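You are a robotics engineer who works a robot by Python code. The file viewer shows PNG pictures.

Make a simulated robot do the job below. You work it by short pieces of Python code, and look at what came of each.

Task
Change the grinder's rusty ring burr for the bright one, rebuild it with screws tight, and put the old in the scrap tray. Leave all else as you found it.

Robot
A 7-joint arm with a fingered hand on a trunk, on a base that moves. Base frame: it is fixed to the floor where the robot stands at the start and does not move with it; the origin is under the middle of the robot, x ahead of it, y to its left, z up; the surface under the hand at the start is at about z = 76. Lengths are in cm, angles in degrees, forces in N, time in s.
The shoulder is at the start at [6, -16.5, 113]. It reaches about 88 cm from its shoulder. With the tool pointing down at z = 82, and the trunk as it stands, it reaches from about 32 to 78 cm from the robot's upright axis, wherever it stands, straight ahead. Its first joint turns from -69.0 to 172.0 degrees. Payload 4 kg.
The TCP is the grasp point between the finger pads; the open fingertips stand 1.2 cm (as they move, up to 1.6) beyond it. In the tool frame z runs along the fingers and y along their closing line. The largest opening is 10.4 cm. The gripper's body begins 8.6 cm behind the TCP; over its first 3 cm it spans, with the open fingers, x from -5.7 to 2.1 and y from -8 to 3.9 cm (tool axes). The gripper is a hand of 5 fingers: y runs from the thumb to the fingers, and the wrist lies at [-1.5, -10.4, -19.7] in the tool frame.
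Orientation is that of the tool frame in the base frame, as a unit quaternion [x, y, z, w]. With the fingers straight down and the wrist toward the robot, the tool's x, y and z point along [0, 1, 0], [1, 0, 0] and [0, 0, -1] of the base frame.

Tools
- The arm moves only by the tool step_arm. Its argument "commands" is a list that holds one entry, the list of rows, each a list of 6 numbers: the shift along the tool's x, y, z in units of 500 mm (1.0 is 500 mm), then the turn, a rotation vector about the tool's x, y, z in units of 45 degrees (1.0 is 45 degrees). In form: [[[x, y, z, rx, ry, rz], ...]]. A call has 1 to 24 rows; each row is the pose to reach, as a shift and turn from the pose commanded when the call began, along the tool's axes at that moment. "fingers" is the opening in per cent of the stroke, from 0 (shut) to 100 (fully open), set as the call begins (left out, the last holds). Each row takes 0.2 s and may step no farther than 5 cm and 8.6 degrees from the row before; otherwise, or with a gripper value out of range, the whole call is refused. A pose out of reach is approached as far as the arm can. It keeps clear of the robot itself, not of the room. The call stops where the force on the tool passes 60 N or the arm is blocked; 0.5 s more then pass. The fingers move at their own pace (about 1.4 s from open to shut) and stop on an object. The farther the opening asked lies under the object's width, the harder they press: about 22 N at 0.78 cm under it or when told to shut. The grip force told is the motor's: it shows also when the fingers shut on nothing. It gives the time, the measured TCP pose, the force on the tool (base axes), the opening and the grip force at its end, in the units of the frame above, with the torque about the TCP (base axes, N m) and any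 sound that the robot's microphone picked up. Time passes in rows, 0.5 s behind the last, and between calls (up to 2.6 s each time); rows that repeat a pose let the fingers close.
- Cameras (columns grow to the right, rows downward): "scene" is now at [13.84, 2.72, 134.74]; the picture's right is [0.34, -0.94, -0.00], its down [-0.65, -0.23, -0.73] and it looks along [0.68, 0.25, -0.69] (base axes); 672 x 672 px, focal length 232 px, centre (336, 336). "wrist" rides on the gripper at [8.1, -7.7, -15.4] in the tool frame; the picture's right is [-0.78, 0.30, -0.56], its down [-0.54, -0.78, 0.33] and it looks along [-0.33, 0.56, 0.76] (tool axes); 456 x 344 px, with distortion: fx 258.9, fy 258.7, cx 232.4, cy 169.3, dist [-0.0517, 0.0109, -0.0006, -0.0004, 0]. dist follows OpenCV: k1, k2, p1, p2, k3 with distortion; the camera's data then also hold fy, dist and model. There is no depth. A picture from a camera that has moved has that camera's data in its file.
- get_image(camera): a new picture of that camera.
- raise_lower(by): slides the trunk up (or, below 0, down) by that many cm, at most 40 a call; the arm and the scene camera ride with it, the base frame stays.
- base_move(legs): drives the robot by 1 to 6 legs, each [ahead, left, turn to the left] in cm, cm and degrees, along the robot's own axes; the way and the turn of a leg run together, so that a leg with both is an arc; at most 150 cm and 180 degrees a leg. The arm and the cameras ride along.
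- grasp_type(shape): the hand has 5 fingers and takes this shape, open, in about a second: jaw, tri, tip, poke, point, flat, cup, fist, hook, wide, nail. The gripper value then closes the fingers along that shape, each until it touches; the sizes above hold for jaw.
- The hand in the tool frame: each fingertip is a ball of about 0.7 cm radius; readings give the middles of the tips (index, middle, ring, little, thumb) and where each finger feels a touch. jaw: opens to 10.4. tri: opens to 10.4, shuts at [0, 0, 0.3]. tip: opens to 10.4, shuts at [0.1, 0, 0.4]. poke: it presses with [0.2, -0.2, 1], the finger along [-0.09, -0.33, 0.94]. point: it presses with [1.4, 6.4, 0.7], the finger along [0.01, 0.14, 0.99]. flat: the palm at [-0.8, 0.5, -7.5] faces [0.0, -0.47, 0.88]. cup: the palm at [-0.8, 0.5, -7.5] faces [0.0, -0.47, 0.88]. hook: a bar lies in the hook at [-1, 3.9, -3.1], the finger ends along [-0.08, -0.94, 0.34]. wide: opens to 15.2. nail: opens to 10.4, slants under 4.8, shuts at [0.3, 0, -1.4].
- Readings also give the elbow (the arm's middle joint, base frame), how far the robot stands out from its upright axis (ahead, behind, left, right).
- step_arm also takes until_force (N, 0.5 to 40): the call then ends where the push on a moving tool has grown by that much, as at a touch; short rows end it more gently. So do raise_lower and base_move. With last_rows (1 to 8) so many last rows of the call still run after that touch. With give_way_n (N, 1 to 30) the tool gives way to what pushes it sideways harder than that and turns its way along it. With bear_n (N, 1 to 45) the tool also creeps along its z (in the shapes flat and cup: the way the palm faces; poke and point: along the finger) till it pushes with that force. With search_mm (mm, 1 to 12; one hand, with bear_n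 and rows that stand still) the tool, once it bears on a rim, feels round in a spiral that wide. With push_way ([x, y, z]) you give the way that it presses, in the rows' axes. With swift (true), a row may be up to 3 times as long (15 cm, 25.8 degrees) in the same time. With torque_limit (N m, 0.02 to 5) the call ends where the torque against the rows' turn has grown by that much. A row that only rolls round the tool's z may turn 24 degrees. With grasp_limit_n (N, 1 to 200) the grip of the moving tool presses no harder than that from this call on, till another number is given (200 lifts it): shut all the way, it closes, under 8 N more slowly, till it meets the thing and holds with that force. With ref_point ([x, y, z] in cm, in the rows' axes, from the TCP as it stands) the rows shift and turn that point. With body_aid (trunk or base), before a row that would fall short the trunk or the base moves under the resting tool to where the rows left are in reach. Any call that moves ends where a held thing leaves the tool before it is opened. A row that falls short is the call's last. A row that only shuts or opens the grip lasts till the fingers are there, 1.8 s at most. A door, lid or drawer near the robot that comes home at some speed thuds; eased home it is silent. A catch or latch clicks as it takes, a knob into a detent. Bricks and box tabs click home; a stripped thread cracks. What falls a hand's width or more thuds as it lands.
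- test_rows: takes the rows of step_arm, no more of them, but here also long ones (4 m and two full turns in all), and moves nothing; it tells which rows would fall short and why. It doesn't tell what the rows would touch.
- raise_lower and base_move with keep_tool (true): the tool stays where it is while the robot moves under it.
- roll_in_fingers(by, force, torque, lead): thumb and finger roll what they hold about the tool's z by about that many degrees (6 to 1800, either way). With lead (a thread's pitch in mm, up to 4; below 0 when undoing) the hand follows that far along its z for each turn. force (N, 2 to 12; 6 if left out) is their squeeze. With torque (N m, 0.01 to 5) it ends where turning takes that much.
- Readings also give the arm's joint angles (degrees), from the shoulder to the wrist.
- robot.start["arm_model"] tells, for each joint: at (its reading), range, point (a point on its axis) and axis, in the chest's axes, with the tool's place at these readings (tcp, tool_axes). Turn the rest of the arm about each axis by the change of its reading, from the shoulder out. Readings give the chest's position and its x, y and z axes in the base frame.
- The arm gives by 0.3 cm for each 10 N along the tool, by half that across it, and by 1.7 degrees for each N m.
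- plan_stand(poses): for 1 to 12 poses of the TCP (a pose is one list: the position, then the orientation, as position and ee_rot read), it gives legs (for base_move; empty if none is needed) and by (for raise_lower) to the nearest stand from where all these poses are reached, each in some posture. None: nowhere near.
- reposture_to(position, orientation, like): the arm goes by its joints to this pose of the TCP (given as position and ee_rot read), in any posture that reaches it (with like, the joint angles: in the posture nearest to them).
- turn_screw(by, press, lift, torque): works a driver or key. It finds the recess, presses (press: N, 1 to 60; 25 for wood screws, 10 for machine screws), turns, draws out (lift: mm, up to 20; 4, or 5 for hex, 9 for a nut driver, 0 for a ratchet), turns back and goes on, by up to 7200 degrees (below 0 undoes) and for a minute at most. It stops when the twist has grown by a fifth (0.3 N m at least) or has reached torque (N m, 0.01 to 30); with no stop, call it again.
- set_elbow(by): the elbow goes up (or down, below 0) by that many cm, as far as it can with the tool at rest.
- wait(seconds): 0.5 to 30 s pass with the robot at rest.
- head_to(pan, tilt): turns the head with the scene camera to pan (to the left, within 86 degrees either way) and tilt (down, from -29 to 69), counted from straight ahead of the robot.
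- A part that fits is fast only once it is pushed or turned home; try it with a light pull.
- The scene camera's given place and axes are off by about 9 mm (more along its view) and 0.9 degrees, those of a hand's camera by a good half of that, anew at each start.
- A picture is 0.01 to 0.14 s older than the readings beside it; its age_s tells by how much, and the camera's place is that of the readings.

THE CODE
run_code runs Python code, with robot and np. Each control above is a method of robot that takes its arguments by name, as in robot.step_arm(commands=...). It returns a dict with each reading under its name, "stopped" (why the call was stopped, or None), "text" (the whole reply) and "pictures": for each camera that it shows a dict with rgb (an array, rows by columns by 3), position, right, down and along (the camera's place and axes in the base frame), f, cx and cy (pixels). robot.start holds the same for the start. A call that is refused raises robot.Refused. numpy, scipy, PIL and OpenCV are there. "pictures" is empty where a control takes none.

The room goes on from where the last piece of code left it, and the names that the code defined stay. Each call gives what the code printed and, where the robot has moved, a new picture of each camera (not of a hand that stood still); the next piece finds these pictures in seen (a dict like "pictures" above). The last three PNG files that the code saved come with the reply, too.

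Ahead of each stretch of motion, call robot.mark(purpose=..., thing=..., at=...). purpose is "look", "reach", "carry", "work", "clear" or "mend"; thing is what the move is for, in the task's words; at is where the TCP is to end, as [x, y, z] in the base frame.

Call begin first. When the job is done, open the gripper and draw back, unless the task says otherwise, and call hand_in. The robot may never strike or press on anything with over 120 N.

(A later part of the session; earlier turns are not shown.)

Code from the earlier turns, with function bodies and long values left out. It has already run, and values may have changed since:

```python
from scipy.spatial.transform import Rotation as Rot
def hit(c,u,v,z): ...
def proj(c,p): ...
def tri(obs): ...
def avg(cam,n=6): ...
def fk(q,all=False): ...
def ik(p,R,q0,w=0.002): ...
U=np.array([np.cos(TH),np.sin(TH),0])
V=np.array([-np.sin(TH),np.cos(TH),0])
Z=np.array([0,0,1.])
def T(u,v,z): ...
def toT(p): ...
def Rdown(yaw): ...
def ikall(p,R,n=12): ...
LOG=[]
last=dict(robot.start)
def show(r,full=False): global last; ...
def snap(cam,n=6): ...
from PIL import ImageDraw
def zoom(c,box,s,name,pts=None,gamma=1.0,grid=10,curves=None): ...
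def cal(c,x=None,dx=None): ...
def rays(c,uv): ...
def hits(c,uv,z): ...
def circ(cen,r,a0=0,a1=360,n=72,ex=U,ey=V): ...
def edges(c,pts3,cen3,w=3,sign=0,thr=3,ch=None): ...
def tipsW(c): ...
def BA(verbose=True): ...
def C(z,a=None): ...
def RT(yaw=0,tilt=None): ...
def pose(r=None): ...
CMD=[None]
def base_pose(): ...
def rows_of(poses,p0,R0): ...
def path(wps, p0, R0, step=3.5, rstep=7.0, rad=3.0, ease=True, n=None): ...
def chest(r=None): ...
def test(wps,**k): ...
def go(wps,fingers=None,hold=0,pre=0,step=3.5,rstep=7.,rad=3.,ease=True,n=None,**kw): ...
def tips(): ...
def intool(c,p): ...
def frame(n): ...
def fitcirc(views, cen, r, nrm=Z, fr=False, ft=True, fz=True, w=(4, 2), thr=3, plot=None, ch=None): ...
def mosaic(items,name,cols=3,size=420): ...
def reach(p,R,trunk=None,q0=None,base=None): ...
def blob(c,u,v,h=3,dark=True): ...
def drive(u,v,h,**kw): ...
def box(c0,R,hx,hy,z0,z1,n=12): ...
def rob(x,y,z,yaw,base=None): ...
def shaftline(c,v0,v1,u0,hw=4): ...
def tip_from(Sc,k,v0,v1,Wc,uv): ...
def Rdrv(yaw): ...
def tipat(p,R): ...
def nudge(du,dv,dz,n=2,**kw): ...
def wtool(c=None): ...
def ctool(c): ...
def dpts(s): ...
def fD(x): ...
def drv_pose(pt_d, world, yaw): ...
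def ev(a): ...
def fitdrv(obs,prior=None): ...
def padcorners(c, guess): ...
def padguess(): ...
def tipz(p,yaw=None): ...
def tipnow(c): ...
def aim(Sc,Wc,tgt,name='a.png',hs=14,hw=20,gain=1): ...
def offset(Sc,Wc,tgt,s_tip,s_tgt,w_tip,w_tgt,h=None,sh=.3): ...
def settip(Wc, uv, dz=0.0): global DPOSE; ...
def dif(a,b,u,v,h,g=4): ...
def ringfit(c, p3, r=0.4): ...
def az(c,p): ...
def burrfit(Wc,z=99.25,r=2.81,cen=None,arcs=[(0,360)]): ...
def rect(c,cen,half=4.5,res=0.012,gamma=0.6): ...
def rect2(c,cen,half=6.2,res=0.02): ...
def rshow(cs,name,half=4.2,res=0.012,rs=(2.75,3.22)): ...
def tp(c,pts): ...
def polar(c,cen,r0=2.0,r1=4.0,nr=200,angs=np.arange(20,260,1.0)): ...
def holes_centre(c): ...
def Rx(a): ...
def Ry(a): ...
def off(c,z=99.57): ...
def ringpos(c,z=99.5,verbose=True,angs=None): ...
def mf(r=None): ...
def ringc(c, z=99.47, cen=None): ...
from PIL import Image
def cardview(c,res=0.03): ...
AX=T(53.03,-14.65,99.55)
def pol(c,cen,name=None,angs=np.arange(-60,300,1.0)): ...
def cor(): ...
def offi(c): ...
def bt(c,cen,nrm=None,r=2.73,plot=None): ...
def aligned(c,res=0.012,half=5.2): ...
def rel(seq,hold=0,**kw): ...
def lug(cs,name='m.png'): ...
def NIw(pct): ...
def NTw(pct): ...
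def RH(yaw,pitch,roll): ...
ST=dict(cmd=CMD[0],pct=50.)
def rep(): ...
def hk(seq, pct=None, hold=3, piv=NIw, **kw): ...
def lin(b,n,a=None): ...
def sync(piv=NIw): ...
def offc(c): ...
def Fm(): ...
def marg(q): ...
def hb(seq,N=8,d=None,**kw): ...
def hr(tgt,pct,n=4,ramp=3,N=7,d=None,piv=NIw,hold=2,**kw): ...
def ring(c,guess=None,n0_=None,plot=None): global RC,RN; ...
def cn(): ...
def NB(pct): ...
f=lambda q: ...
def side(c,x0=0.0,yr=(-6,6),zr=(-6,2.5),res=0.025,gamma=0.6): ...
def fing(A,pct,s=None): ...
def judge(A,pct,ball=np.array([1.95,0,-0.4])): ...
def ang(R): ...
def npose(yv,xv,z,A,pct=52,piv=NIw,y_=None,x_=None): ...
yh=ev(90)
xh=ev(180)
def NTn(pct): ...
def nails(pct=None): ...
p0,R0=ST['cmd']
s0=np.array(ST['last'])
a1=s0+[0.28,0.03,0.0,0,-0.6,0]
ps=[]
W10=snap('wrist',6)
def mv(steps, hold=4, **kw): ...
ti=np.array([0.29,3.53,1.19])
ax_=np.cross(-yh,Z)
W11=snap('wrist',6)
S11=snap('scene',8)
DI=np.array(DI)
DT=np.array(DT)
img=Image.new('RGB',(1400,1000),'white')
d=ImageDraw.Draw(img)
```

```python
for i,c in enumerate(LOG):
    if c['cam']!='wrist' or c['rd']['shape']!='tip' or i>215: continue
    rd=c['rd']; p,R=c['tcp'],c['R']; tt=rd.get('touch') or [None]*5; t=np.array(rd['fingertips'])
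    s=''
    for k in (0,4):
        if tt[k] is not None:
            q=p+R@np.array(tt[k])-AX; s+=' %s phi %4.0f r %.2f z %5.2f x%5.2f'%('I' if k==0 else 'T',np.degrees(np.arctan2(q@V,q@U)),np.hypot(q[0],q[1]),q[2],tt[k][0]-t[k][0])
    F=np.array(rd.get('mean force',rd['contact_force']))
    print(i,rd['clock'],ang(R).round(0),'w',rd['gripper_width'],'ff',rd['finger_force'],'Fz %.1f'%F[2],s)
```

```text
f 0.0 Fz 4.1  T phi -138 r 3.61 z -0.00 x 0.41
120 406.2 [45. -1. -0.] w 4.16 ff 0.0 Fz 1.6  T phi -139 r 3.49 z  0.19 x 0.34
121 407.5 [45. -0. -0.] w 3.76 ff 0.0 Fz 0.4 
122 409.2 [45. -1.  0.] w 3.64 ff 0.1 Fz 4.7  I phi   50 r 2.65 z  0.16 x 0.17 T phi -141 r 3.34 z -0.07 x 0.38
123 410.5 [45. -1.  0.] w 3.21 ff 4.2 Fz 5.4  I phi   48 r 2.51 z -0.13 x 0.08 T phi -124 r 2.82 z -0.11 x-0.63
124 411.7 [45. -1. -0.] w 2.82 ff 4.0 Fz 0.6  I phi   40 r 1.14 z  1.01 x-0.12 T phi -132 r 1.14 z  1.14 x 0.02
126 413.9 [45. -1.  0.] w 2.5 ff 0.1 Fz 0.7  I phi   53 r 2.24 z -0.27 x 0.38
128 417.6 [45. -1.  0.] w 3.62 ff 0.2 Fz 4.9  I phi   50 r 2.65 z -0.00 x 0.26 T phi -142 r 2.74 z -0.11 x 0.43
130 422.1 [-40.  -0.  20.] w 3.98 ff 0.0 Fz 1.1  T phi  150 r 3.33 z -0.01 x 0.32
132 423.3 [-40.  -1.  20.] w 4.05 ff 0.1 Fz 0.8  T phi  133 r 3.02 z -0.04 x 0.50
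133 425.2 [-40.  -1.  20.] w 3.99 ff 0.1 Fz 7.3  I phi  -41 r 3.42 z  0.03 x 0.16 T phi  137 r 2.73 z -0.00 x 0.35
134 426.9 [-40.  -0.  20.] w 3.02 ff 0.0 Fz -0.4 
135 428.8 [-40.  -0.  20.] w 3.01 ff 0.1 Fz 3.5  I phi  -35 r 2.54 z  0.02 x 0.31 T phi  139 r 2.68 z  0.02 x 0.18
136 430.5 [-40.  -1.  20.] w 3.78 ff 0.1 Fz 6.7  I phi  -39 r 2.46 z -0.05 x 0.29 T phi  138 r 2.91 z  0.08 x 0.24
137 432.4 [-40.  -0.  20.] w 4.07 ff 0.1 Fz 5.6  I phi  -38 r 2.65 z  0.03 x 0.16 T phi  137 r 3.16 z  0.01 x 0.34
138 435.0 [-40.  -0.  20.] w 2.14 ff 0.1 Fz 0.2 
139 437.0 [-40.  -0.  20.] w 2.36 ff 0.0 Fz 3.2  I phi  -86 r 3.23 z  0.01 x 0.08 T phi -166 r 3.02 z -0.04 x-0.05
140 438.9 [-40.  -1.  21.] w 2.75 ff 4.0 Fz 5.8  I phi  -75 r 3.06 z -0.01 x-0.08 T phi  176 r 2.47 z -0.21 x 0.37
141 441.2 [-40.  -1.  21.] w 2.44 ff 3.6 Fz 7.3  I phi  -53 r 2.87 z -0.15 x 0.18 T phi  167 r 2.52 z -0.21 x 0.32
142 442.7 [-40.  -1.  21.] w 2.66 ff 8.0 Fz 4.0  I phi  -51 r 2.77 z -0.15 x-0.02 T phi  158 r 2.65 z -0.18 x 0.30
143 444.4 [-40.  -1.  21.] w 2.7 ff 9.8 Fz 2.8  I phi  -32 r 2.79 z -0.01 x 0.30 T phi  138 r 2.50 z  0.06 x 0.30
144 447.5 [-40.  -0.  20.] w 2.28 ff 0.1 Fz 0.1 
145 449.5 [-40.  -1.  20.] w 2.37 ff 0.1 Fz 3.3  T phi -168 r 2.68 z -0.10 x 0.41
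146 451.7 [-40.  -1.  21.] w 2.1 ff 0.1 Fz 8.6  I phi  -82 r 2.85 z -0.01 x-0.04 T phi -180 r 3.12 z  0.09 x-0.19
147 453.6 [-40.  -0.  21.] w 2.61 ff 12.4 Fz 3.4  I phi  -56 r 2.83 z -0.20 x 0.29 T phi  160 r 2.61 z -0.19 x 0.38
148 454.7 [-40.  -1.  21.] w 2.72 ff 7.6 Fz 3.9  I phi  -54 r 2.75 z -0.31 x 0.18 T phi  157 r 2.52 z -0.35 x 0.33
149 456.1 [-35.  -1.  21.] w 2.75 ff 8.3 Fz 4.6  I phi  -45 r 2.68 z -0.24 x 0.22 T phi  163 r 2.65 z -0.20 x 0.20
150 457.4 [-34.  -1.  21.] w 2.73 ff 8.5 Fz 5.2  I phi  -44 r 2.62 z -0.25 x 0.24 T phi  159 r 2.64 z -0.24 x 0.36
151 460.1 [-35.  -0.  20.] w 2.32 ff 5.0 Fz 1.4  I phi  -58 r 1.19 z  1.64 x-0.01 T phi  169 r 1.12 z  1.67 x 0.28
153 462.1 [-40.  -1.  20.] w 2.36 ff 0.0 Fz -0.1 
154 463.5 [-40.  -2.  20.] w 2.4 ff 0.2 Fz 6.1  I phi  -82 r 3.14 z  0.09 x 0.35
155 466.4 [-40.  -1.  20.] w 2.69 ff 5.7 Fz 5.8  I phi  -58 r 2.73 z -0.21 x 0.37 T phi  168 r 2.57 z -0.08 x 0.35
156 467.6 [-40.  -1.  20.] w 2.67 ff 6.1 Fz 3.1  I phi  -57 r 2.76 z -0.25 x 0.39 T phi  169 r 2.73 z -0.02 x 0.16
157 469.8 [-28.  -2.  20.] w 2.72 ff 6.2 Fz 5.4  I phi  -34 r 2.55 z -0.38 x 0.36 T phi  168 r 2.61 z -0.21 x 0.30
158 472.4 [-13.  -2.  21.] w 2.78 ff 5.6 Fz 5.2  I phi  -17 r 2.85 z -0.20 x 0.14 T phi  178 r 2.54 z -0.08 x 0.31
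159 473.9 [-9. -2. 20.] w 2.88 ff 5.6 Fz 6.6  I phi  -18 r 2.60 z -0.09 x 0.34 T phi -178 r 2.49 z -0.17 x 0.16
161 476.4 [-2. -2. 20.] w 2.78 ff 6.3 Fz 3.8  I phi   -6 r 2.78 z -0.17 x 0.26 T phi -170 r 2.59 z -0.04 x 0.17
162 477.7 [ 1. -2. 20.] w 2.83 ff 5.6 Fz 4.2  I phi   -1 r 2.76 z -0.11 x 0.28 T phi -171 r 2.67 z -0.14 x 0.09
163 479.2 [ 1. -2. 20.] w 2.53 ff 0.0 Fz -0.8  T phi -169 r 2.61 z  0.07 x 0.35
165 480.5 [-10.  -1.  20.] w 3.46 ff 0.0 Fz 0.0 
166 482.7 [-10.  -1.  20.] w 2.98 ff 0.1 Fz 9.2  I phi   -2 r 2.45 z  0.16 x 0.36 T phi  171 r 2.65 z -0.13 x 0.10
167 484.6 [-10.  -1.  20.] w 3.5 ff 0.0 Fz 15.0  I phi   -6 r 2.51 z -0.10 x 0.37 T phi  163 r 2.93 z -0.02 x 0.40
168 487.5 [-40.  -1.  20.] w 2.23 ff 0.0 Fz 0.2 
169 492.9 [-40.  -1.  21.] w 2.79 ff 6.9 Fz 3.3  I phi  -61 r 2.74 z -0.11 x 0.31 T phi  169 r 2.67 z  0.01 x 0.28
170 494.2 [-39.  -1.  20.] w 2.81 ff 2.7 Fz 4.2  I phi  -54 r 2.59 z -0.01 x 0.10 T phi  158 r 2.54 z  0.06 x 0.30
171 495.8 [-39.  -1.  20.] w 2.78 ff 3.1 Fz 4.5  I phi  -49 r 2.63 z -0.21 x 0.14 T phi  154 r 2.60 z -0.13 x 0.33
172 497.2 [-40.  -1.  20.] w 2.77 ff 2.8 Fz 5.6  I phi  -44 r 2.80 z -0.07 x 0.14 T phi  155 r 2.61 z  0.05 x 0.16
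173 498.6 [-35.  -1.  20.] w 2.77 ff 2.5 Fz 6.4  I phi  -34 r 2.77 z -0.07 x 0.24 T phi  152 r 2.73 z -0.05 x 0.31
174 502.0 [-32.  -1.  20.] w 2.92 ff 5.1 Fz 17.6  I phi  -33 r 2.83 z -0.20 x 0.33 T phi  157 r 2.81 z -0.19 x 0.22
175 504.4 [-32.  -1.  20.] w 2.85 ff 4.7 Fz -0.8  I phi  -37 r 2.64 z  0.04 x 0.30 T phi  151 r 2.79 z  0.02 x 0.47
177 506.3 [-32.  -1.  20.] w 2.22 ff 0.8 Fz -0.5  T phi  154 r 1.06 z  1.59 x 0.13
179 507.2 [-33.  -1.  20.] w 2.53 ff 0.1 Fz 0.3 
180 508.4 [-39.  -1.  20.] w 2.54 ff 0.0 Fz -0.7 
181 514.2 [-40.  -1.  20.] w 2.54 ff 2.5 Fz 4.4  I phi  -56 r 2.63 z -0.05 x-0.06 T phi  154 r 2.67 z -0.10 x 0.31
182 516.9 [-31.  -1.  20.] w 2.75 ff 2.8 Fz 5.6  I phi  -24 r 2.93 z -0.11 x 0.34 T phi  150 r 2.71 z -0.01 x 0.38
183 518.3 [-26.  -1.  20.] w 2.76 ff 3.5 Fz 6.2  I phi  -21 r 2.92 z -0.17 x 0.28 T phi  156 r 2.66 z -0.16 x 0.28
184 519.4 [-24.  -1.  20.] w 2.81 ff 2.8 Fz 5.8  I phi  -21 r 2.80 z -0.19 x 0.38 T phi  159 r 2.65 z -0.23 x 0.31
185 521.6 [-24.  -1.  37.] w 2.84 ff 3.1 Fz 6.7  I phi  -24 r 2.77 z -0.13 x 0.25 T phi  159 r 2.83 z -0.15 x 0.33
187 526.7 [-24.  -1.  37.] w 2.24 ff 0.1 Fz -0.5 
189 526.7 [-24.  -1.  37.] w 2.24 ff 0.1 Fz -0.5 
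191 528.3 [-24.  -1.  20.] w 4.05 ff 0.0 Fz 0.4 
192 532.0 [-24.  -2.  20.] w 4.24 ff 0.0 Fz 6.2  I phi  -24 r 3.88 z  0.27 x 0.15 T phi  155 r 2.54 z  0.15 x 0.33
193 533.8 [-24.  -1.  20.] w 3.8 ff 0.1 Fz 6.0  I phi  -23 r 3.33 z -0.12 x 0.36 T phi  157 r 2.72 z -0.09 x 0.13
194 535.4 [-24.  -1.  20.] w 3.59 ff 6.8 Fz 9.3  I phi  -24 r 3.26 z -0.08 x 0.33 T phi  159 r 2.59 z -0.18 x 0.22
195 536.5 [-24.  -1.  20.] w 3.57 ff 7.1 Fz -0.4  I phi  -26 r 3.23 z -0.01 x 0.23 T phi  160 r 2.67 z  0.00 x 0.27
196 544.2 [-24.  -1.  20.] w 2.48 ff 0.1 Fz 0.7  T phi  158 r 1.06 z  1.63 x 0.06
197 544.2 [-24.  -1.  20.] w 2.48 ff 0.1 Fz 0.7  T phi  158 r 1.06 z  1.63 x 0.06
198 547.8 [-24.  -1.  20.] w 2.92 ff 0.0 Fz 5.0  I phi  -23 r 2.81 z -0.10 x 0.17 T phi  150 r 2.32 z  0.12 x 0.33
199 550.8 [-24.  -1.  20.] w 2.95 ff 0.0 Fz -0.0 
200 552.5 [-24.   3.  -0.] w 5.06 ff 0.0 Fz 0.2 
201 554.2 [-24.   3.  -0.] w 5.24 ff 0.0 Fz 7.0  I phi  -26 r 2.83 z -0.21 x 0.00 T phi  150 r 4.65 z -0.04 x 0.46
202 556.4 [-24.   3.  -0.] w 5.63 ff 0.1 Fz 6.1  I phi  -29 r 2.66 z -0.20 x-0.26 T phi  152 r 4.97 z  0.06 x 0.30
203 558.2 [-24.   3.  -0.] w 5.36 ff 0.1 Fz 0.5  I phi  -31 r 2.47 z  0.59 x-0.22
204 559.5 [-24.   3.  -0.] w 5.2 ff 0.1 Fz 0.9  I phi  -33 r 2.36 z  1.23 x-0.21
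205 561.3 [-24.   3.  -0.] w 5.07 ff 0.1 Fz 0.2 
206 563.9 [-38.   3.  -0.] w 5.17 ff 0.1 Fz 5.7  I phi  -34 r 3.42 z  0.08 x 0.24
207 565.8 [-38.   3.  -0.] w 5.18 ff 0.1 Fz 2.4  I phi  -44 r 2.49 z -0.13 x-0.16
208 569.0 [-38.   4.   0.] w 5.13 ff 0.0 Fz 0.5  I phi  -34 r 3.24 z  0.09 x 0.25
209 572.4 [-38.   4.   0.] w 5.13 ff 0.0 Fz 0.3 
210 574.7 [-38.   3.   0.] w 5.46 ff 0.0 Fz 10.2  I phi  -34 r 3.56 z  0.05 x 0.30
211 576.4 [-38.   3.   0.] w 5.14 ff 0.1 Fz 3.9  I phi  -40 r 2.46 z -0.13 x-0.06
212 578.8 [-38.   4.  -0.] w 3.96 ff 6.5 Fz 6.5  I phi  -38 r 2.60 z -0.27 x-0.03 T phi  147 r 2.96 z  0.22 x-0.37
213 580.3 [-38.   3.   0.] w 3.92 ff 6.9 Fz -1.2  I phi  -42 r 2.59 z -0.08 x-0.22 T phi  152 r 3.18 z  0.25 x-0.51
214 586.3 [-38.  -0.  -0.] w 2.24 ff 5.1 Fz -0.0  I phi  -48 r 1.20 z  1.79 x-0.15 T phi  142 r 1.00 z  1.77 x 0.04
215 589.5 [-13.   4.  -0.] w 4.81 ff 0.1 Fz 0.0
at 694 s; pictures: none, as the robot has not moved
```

```python
def CI(pct): return np.array([-0.3,0.86+0.0535*pct,1.09])
def CT(pct): return np.array([-0.45,-(0.92+0.0535*pct),1.17])
def MID(pct): return (CI(pct)+CT(pct))/2
def nails():
    p,R=pose(); t=np.array(last['fingertips']); f=lambda q:np.array([(q-AX)@yh,(q-AX)@xh,(q-AX)[2]]).round(2)
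    i=f(p+R@(t[0]+[-0.3,0.18,0.7])); th=f(p+R@(t[4]+[-0.4,-0.14,0.85])); print('   nails: index',i,'thumb',th,'apart %.2f'%np.linalg.norm(i-th),'ang',ang(R).round(1),'tips',t[0],t[4])
yh=ev(0); xh=ev(90); A=(0,1.5,-20); ST['pct']=25
p0,R0=pose(); CMD[0]=(p0,R0)
w1=(p0+[0,0,2.4],R0); w2=npose(0,2.0,3.0,A,pct=25,piv=MID); w3=npose(0,2.0,0.5,A,pct=25,piv=MID)
robot.mark(purpose='mend',thing='rusty ring burr',at=list(map(float,w3[0])))
ps=path([w1,w2,w3],p0,R0,2.0,7.,1.0,True,None); print(len(ps))
k=len(ps)-9
r=show(robot.step_arm(commands=[rows_of(ps[:k],p0,R0)],grasp_limit_n=200))
r=show(robot.step_arm(commands=[rows_of(ps[k:],*ps[k-1])],fingers=25.0))
sync(MID); rep(); nails()
W12=snap('wrist',8); lug([W12]); o=bt(W12,AX-0.3*xh+[0,0,0.1],r=2.79)
```

```text
20
t 696.9 T [ 53.36 -13.22 103.66] yaw 42.9 z [ 0.04  0.17 -0.98] F [0.  0.  0.5] M [ 0.02 -0.03 -0.01] w 4.14 ff 0.1 stop None
    joints allow a turn about the tool's z of: [180.0, -170.0]
t 699.0 T [ 53.09 -12.65 101.12] yaw 0.1 z [-0.02  0.34 -0.94] F [-0.48 -0.55 -0.5 ] M [-0.01 -0.03  0.03] w 2.59 ff 0.0 stop None
    joints allow a turn about the tool's z of: [160.0, -200.0]
sync [  0.     2.03   0.38   0.11   1.22 -19.8 ] [ 1.2 19.8  0. ]
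   index ball [2.06 2.19 1.17] touch None | thumb ball [-2.02  2.06  1.35] touch None
   nails: index [2.22 2.14 0.4 ] thumb [-2.18  1.97  0.42] apart 4.40 ang [  0.1   1.2 -19.8] tips [0.05 2.01 0.4 ] [-0.03 -2.07  0.27]
circle [ 52.45 -14.77 100.55] tilt [3.5 5.5] r 2.79 n [35] med res 0.27
at 699 s; pictures: scene, wrist, m.png
```

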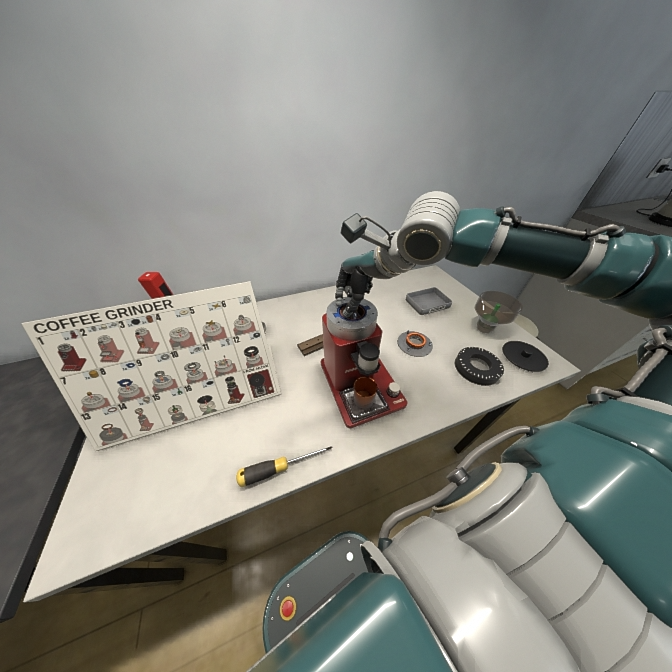

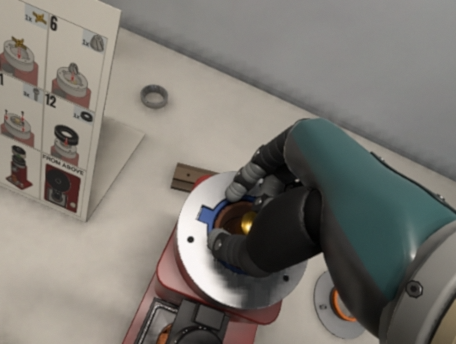

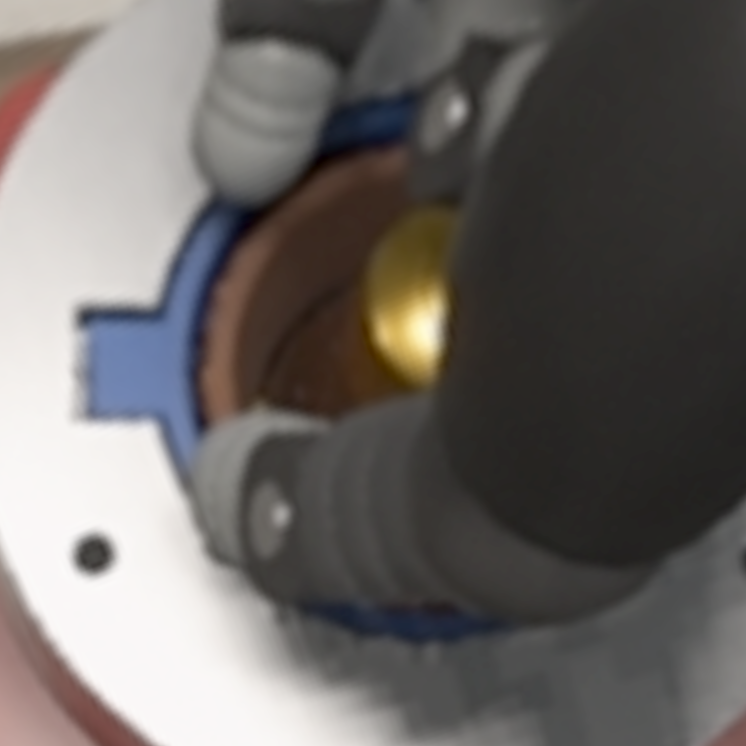

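```python
robot.mark(purpose='reach',thing='rusty ring burr',at=list(map(float,npose(-0.1,1.2,-0.15,A,pct=25,piv=MID)[0])))
a1=(-0.1,1.86,-0.15)+A; a2=(-0.1,1.0,-0.15)+A
r=hb(lin(a1,3)+[a1]*2+lin(a2,10,a=a1),N=8,d=np.array([0,0,-1.]),hold=4,piv=MID,grasp_limit_n=6); nails()
W13=snap('wrist',6); lug([W12,W13])
```

```text
t 703.3 T [ 53.14 -13.55 100.61] yaw 0.5 z [-0.02  0.35 -0.94] F [2.54 6.54 6.  ] M [ 0.11 -0.15  0.12] w 2.59 ff 0.1 stop None
    mean force: [-1.45, 7.81, 7.44]
    touch: [[-0.27, 2.02, 1.08], -, -, -, -]
    joints allow a turn about the tool's z of: [160.0, -200.0]
   index ball [1.97 1.47 0.71] touch [ 2.11  1.25 -0.08] | thumb ball [-1.48  1.15  0.94] touch None
   F (yh,xh,z) 2.0 7.7 7.4
   nails: index [ 2.13  1.44 -0.05] thumb [-1.63  1.07  0.01] apart 3.78 ang [  0.5   1.  -20.5] tips [0.22 1.87 0.42] [ 0.01 -1.58  0.16]
at 703 s; pictures: scene, wrist, m.png
```

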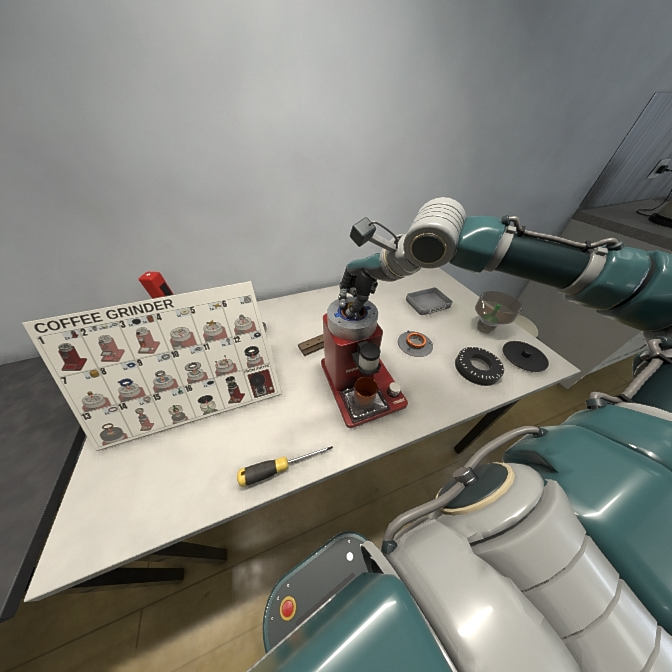

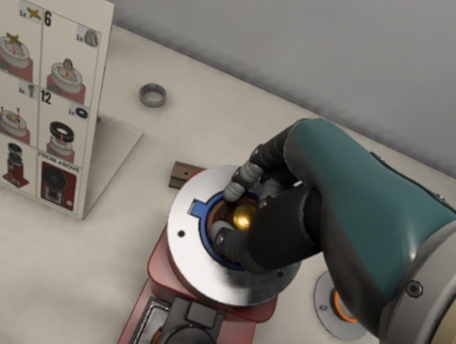

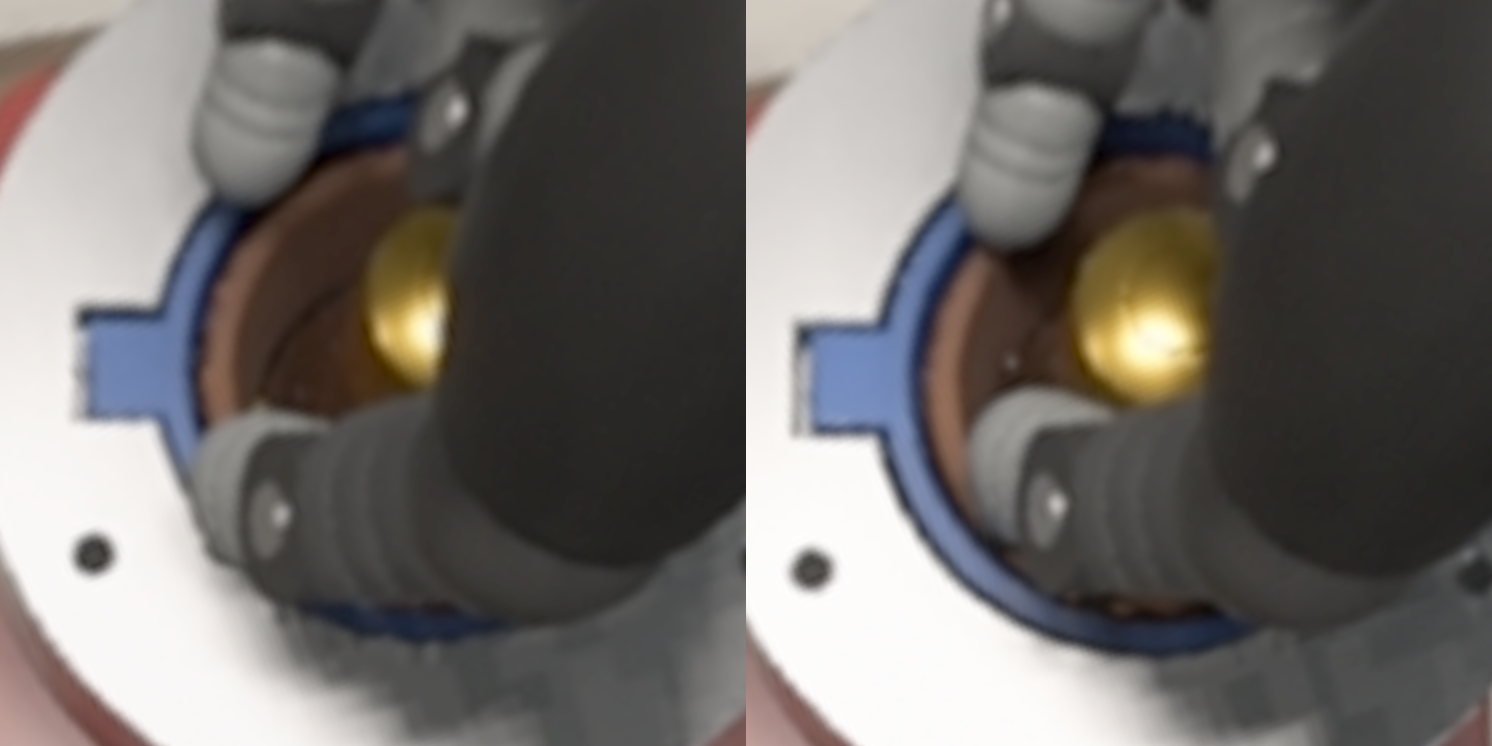

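```python
for i,c in enumerate(LOG):
    if c['cam']!='wrist' or c['rd']['shape']!='tip' or not(128<=i<=195 or i>243): continue
    rd=c['rd']; tt=rd.get('touch') or [None]*5; t=np.array(rd['fingertips']); F=c['R'].T@np.array(rd.get('mean force',rd['contact_force']))
    print(i,'w %.2f'%rd['gripper_width'],'ff',rd['finger_force'],'Ftool',F.round(1),'I',t[0],'x' if tt[0] else '-','T',t[4],'x' if tt[4] else '-','d-w %.2f'%(t[0][1]-t[4][1]-rd['gripper_width']))
```

```text
128 w 3.62 ff 0.2 Ftool [-0.3  0.5 -4.9] I [0.05 2.51 0.3 ] x T [-0.01 -2.22  0.34] x d-w 1.11
130 w 3.98 ff 0.0 Ftool [-0.1 -0.2 -1.1] I [-0.03  2.63  0.36] - T [-0.14 -2.8   0.31] x d-w 1.45
132 w 4.05 ff 0.1 Ftool [ 0.2  0.5 -0.9] I [-0.03  2.63  0.36] - T [-0.02 -2.81  0.22] x d-w 1.39
133 w 3.99 ff 0.1 Ftool [-2.5  1.8 -6.8] I [-0.03  2.63  0.36] x T [-0.03 -2.71  0.33] x d-w 1.35
134 w 3.02 ff 0.0 Ftool [-0.2 -0.   0.5] I [0.02 2.24 0.41] - T [-0.02 -2.31  0.31] - d-w 1.53
135 w 3.01 ff 0.1 Ftool [-1.4 -0.4 -3.2] I [-0.03  2.11  0.33] x T [-0.04 -2.19  0.18] x d-w 1.29
136 w 3.78 ff 0.1 Ftool [-3.3  0.5 -5.9] I [-0.01  2.35  0.28] x T [ 0.09 -2.38  0.19] x d-w 0.95
137 w 4.07 ff 0.1 Ftool [-1.3  1.3 -5.4] I [0.1  2.48 0.25] x T [-0.03 -2.71  0.19] x d-w 1.12
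138 w 2.14 ff 0.1 Ftool [-0.1 -0.8 -0.2] I [0.01 1.8  0.44] - T [ 0.06 -1.93  0.26] - d-w 1.59
139 w 2.36 ff 0.0 Ftool [-0.3 -1.4 -3.3] I [0.03 1.68 0.31] x T [ 0.05 -1.87  0.26] x d-w 1.19
140 w 2.75 ff 4.0 Ftool [-4.5 -2.6 -4.6] I [-0.02  2.1   0.37] x T [-0.11 -2.14  0.33] x d-w 1.49
141 w 2.44 ff 3.6 Ftool [-13.9  -0.9  -2.5] I [-0.05  2.27  0.42] x T [-0.63 -2.2   0.39] x d-w 2.03
142 w 2.66 ff 8.0 Ftool [-7.9 -0.6 -1.3] I [-0.04  2.15  0.33] x T [-0.61 -2.58  0.27] x d-w 2.07
143 w 2.70 ff 9.8 Ftool [-8.5 -1.   0.2] I [-0.14  2.2   0.4 ] x T [-0.44 -2.52  0.38] x d-w 2.02
144 w 2.28 ff 0.1 Ftool [ 0.1 -0.3 -0.1] I [-0.01  1.91  0.38] - T [-0.03 -1.99  0.21] - d-w 1.62
145 w 2.37 ff 0.1 Ftool [-0.6  0.6 -3.3] I [-0.04  1.74  0.3 ] - T [-0.01 -1.61  0.21] x d-w 0.98
146 w 2.10 ff 0.1 Ftool [-5.2  0.1 -7.3] I [-0.1   2.13  0.5 ] x T [-0.1  -2.01  0.36] x d-w 2.04
147 w 2.61 ff 12.4 Ftool [-5.4  0.8 -1.6] I [-0.14  2.24  0.4 ] x T [-0.33 -2.27  0.34] x d-w 1.90
148 w 2.72 ff 7.6 Ftool [-8.3  1.6 -1. ] I [-0.11  2.44  0.37] x T [-0.33 -2.27  0.34] x d-w 1.99
149 w 2.75 ff 8.3 Ftool [-10.    0.9  -1.1] I [-0.03  2.32  0.5 ] x T [-0.36 -2.31  0.31] x d-w 1.88
150 w 2.73 ff 8.5 Ftool [-5.3  0.8 -3.6] I [-0.04  2.35  0.52] x T [-0.36 -2.31  0.31] x d-w 1.93
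151 w 2.32 ff 5.0 Ftool [-2.6 -0.4 -0.6] I [0.13 1.66 0.33] x T [-0.15 -1.66  0.15] x d-w 1.00
153 w 2.36 ff 0.0 Ftool [-0.  -0.1  0.1] I [0.1  1.89 0.46] - T [ 0.01 -2.01  0.35] - d-w 1.54
154 w 2.40 ff 0.2 Ftool [-2.5  0.5 -5.6] I [-0.07  1.84  0.37] x T [ 0.01 -2.01  0.35] - d-w 1.45
155 w 2.69 ff 5.7 Ftool [-11.5  -0.4  -1.9] I [-0.12  2.25  0.35] x T [-0.5  -2.1   0.25] x d-w 1.66
156 w 2.67 ff 6.1 Ftool [-11.2   0.5   0.9] I [-0.12  2.25  0.35] x T [-0.5  -2.1   0.25] x d-w 1.68
157 w 2.72 ff 6.2 Ftool [-9.1  0.8 -2.3] I [-0.11  2.38  0.36] x T [-0.59 -2.13  0.25] x d-w 1.79
158 w 2.78 ff 5.6 Ftool [-15.   -0.6   0. ] I [-0.05  2.51  0.48] x T [-0.59 -2.13  0.25] x d-w 1.86
159 w 2.88 ff 5.6 Ftool [-1.4 -0.4 -6.6] I [-0.12  2.49  0.4 ] x T [-0.07 -2.3   0.29] x d-w 1.91
161 w 2.78 ff 6.3 Ftool [-9.3  0.1 -0.6] I [-0.1   2.42  0.48] x T [-0.5  -2.33  0.32] x d-w 1.97
162 w 2.83 ff 5.6 Ftool [-1.1 -0.3 -4.1] I [0.   2.37 0.47] x T [-0.19 -2.31  0.33] x d-w 1.85
163 w 2.53 ff 0.0 Ftool [-0.  -1.9  0.8] I [0.07 2.06 0.4 ] - T [-0.04 -2.15  0.3 ] x d-w 1.68
165 w 3.46 ff 0.0 Ftool [-0.2 -0.6  0.1] I [-0.02  2.36  0.41] - T [-0.03 -2.41  0.3 ] - d-w 1.31
166 w 2.98 ff 0.1 Ftool [-2.4 -2.4 -9. ] I [-0.07  1.92  0.32] x T [-0.07 -2.32  0.29] x d-w 1.26
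167 w 3.50 ff 0.0 Ftool [ -7.3  -4.1 -13.4] I [-0.06  2.3   0.39] x T [-0.01 -2.23  0.22] x d-w 1.03
168 w 2.23 ff 0.0 Ftool [ 0.3  0.6 -0.3] I [0.04 1.83 0.44] - T [ 0.06 -1.93  0.24] - d-w 1.53
169 w 2.79 ff 6.9 Ftool [-12.7   0.6   1.2] I [-0.11  2.31  0.37] x T [-0.45 -2.05  0.28] x d-w 1.57
170 w 2.81 ff 2.7 Ftool [-9.1 -0.2 -1.1] I [-0.11  2.31  0.37] x T [-0.5  -2.34  0.29] x d-w 1.84
171 w 2.78 ff 3.1 Ftool [-8.1 -0.9 -1.8] I [-0.15  2.22  0.55] x T [-0.58 -2.39  0.29] x d-w 1.83
172 w 2.77 ff 2.8 Ftool [-10.6  -1.4  -2.1] I [-0.15  2.22  0.55] x T [-0.63 -2.38  0.28] x d-w 1.83
173 w 2.77 ff 2.5 Ftool [-10.4  -0.5  -3. ] I [-0.15  2.22  0.55] x T [-0.6  -2.39  0.32] x d-w 1.84
174 w 2.92 ff 5.1 Ftool [ -7.3  -0.7 -16.1] I [-0.11  2.31  0.35] x T [-0.37 -2.46  0.38] x d-w 1.85
175 w 2.85 ff 4.7 Ftool [-0.4 -0.1  1. ] I [0.06 2.35 0.36] x T [-0.05 -2.4   0.4 ] x d-w 1.90
177 w 2.22 ff 0.8 Ftool [ 0.1 -0.9  0.4] I [-0.1   1.73  0.39] - T [ 0.01 -1.89  0.32] x d-w 1.40
179 w 2.53 ff 0.1 Ftool [-0.2  0.  -0.2] I [0.01 1.86 0.36] - T [ 0.01 -2.05  0.34] - d-w 1.38
180 w 2.54 ff 0.0 Ftool [0.4 0.8 0.6] I [0.01 1.86 0.36] - T [ 0.01 -2.05  0.34] - d-w 1.37
181 w 2.54 ff 2.5 Ftool [-10.2   1.6  -0.9] I [-0.09  2.39  0.47] x T [-0.4  -2.29  0.3 ] x d-w 2.14
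182 w 2.75 ff 2.8 Ftool [-10.5   1.5  -2.1] I [-0.13  2.52  0.39] x T [-0.63 -2.33  0.28] x d-w 2.10
183 w 2.76 ff 3.5 Ftool [-13.4  -0.2  -1.6] I [-0.13  2.52  0.39] x T [-0.52 -2.41  0.3 ] x d-w 2.17
184 w 2.81 ff 2.8 Ftool [-6.  -0.4 -4. ] I [-0.13  2.52  0.39] x T [-0.31 -2.44  0.42] x d-w 2.15
185 w 2.84 ff 3.1 Ftool [-5.8  0.9 -3.9] I [-0.06  2.38  0.41] x T [-0.31 -2.44  0.42] x d-w 1.98
187 w 2.24 ff 0.1 Ftool [-0.3  0.4  0.8] I [-0.01  1.94  0.38] - T [ 0.04 -2.    0.24] - d-w 1.70
189 w 2.24 ff 0.1 Ftool [-0.3  0.4  0.8] I [-0.01  1.94  0.38] - T [ 0.04 -2.    0.24] - d-w 1.70
191 w 4.05 ff 0.0 Ftool [ 0.2  0.  -0.5] I [0.09 2.81 0.37] - T [ 0.01 -2.99  0.27] - d-w 1.75
192 w 4.24 ff 0.0 Ftool [-1.7 -2.5 -6.1] I [0.09 2.81 0.37] x T [-0.04 -3.03  0.35] x d-w 1.60
193 w 3.80 ff 0.1 Ftool [-1.5 -0.6 -5.8] I [-0.02  2.72  0.39] x T [ 0.08 -2.76  0.19] x d-w 1.68
194 w 3.59 ff 6.8 Ftool [-2.3 -0.9 -9.1] I [-0.11  2.57  0.37] x T [-0.1  -2.71  0.37] x d-w 1.69
195 w 3.57 ff 7.1 Ftool [ 0.9 -0.2  0.1] I [0.   2.38 0.43] x T [-0.12 -2.81  0.22] x d-w 1.62
244 w 5.47 ff 0.2 Ftool [5.1 2.8 1.3] I [-0.07  3.38  0.39] x T [-0.05 -3.53  0.33] - d-w 1.44
245 w 5.36 ff 0.0 Ftool [-0.5 -0.3  0.2] I [-0.07  3.38  0.39] - T [-0.05 -3.53  0.33] - d-w 1.55
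246 w 5.75 ff 0.1 Ftool [-3.5  6.3 -5.9] I [-0.1   3.65  0.32] x T [-0.05 -3.53  0.33] - d-w 1.43
247 w 5.63 ff 0.0 Ftool [-3.9 14.1  1.1] I [-0.1   3.65  0.32] x T [-0.05 -3.53  0.33] - d-w 1.55
249 w 5.44 ff 0.1 Ftool [-5.2 15.6  1. ] I [-0.02  3.42  0.39] x T [-0.05 -3.53  0.33] - d-w 1.51
251 w 5.18 ff 0.1 Ftool [-2.3 11.7  0.1] I [0.16 3.2  0.41] x T [-0.05 -3.53  0.33] x d-w 1.55
252 w 4.71 ff 13.8 Ftool [-1.1  1.2  0.2] I [0.01 3.27 0.36] x T [-0.33 -3.22  0.32] x d-w 1.78
253 w 4.23 ff 0.0 Ftool [-2.4  4.9  2.4] I [0.   2.75 0.44] - T [ 0.04 -3.08  0.29] - d-w 1.60
255 w 2.59 ff 0.0 Ftool [-0.7 -0.5  0.3] I [0.05 2.01 0.4 ] - T [-0.03 -2.07  0.27] - d-w 1.49
256 w 2.59 ff 0.1 Ftool [ 9.8  2.  -4.3] I [0.22 1.87 0.42] x T [ 0.01 -1.58  0.16] - d-w 0.86
at 703 s; pictures: none, as the robot has not moved
```

```python
ax_=np.cross(-yh,Z)
r=mv([(0.06*xh,6*ax_,CI(25),3)],hold=0)
r=mv([(-0.29*yh,np.zeros(3),None,2),(np.zeros(3),-7.0*ax_,CI(30),7)],hold=4,fingers=30.5,grasp_limit_n=200); ST['pct']=30.5; nails()
W14=snap('wrist',6); lug([W13,W14])
```

```text
t 704.4 T [ 53.32 -13.36 100.81] yaw 0.5 z [-0.12  0.35 -0.93] F [2.97 5.12 9.1 ] M [ 0.1  -0.26  0.09] w 2.46 ff 0.0 stop None
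    touch: [[-0.31, 2.19, 1.19], -, -, -, -]
    joints allow a turn about the tool's z of: [160.0, -190.0]
   index ball [2.25 1.45 0.69] touch [ 2.31  1.44 -0.22] | thumb ball [-1.87  1.41  1.23] touch None
t 707.1 T [ 52.66 -13.41 100.7 ] yaw 0.3 z [-0.01  0.35 -0.94] F [1.52 2.05 8.1 ] M [ 0.05 -0.06  0.03] w 3.42 ff 4.7 stop None
    mean force: [-0.05, 2.78, 8.52]
    touch: [[-0.41, 2.57, 1.11], -, -, -, [-0.45, -1.99, 1.03]]
    joints allow a turn about the tool's z of: [160.0, -210.0]
   index ball [2.15 1.47 0.82] touch [ 2.19  1.25 -0.05] | thumb ball [-2.25  1.36  0.97] touch [-2.37  1.17  0.04]
   F (yh,xh,z) 1.1 2.5 8.5
   nails: index [2.32 1.44 0.06] thumb [-2.4   1.28  0.04] apart 4.72 ang [  0.3   0.3 -20.4] tips [0.1  2.52 0.37] [ 0.06 -1.88  0.22]
at 707 s; pictures: scene, wrist, m.png
```

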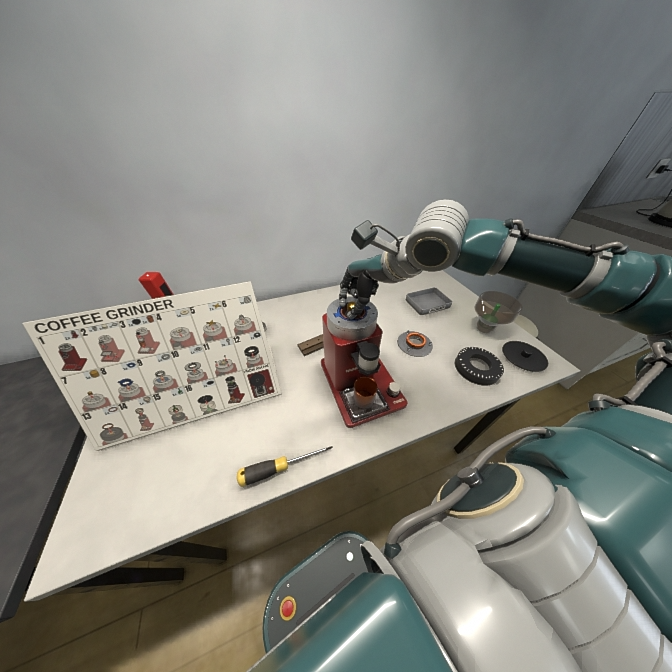

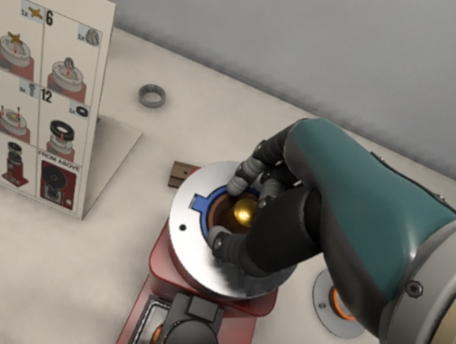

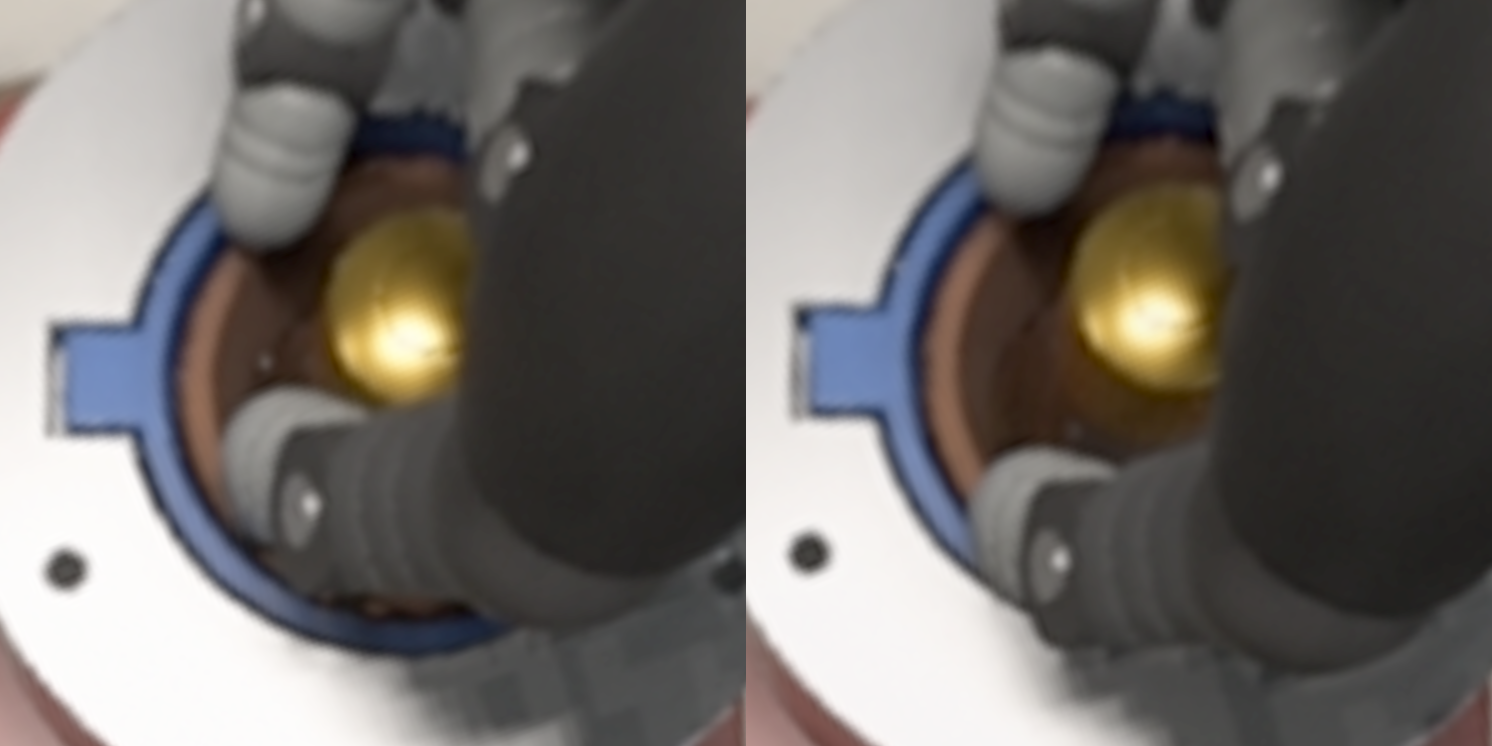

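```python
def down(): return list(map(float,ST['cmd'][1].T@np.array([0,0,-1.])))
r=mv([(0.2*yh-0.75*xh,np.zeros(3),None,10)],hold=4,bear_n=11,push_way=down(),grasp_limit_n=10); nails()
W15=snap('wrist',6); lug([W14,W15])
```

```text
t 710.1 T [ 52.69 -13.82 100.64] yaw 0.7 z [-0.01  0.35 -0.94] F [ 0.25 10.83 10.4 ] M [ 0.16 -0.05  0.17] w 3.46 ff 5.3 stop None
    mean force: [-4.3, 10.33, 10.82]
    touch: [[-0.27, 2.62, 1.1], -, -, -, [-0.14, -2.11, 1.09]]
    joints allow a turn about the tool's z of: [160.0, -200.0]
   index ball [2.14 1.24 0.74] touch [ 2.27  1.   -0.04] | thumb ball [-2.4   1.21  1.06] touch [-2.46  1.06  0.03]
   F (yh,xh,z) 0.5 11.2 10.8
   nails: index [ 2.32  1.21 -0.03] thumb [-2.54  1.13  0.12] apart 4.86 ang [  0.7   0.2 -20.8] tips [0.24 2.49 0.46] [ 0.36 -2.05  0.18]
at 710 s; pictures: scene, wrist, m.png
```

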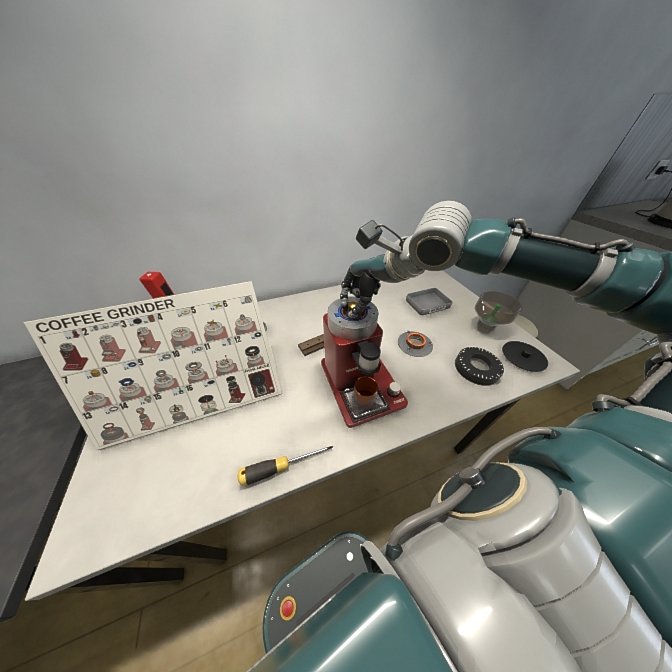

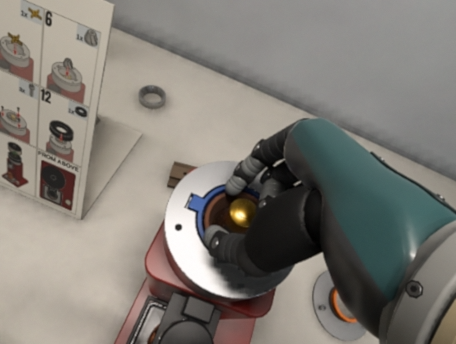

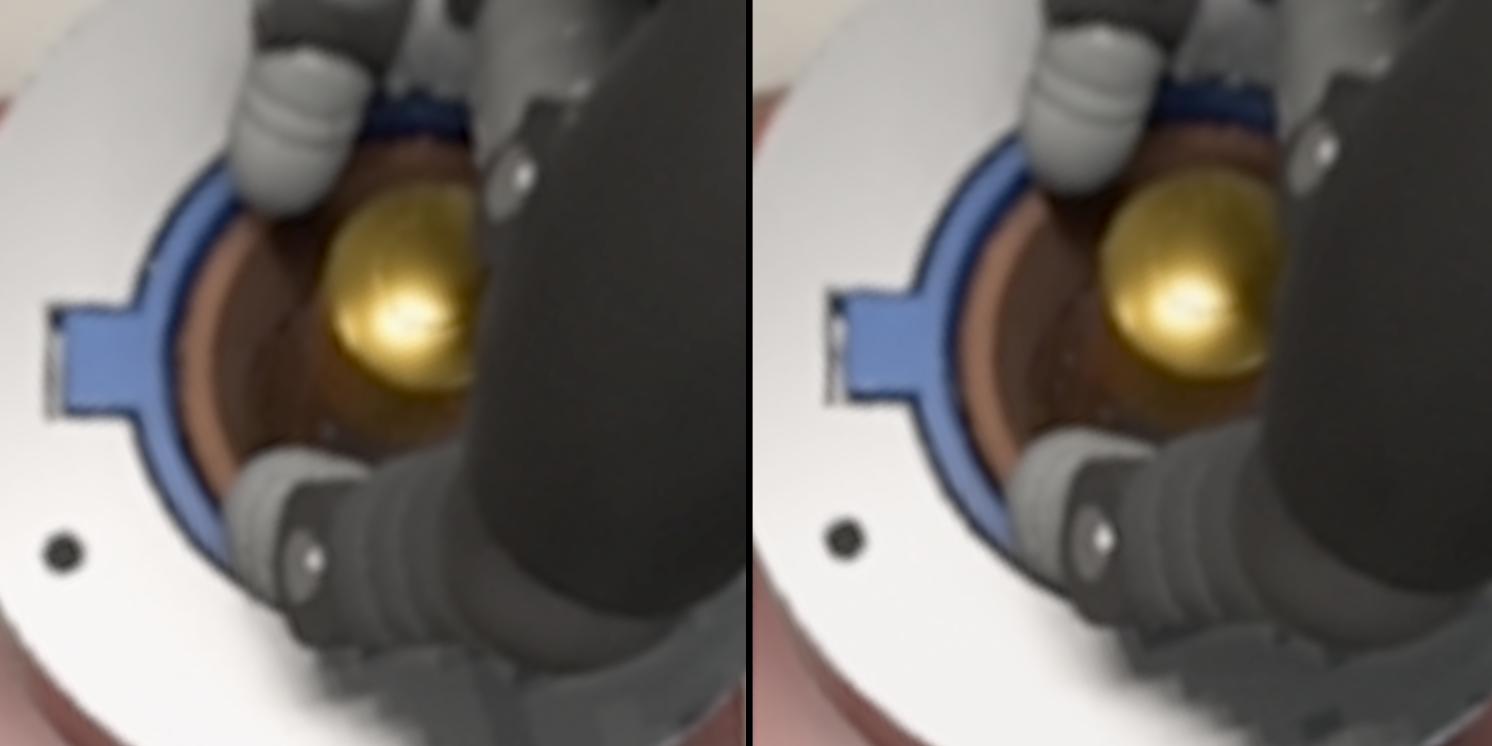

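```python
r=mv([(0.12*yh-0.85*xh,np.zeros(3),None,10)],hold=4,bear_n=11,push_way=down()); nails()
W16=snap('wrist',6); lug([W15,W16])
```

```text
t 712.1 T [ 53.09 -14.72 100.5 ] yaw 0.5 z [-0.01  0.36 -0.93] F [1.71 1.51 0.2 ] M [ 0.05 -0.09  0.07] w 3.07 ff 7.5 stop stopped in row 8: the held thing left the tool; the commanded pose is now the measured one
    touch: [[-0.31, 2.34, 0.98], -, -, -, [-0.06, -1.21, 0.11]]
    joints allow a turn about the tool's z of: [160.0, -200.0]
    stopped in row 8: the held thing left the tool; the commanded pose is now the measured one
   index ball [2.49 0.19 0.6 ] touch [ 2.4   0.01 -0.08] | thumb ball [-1.61  0.16  0.78] touch [-1.15 -0.1   0.83]
   nails: index [ 2.67  0.16 -0.16] thumb [-1.75  0.09 -0.16] apart 4.42 ang [  0.5   0.1 -21. ] tips [0.1  2.43 0.41] [ 0.17 -1.67  0.25]
at 712 s; pictures: scene, wrist, m.png
```

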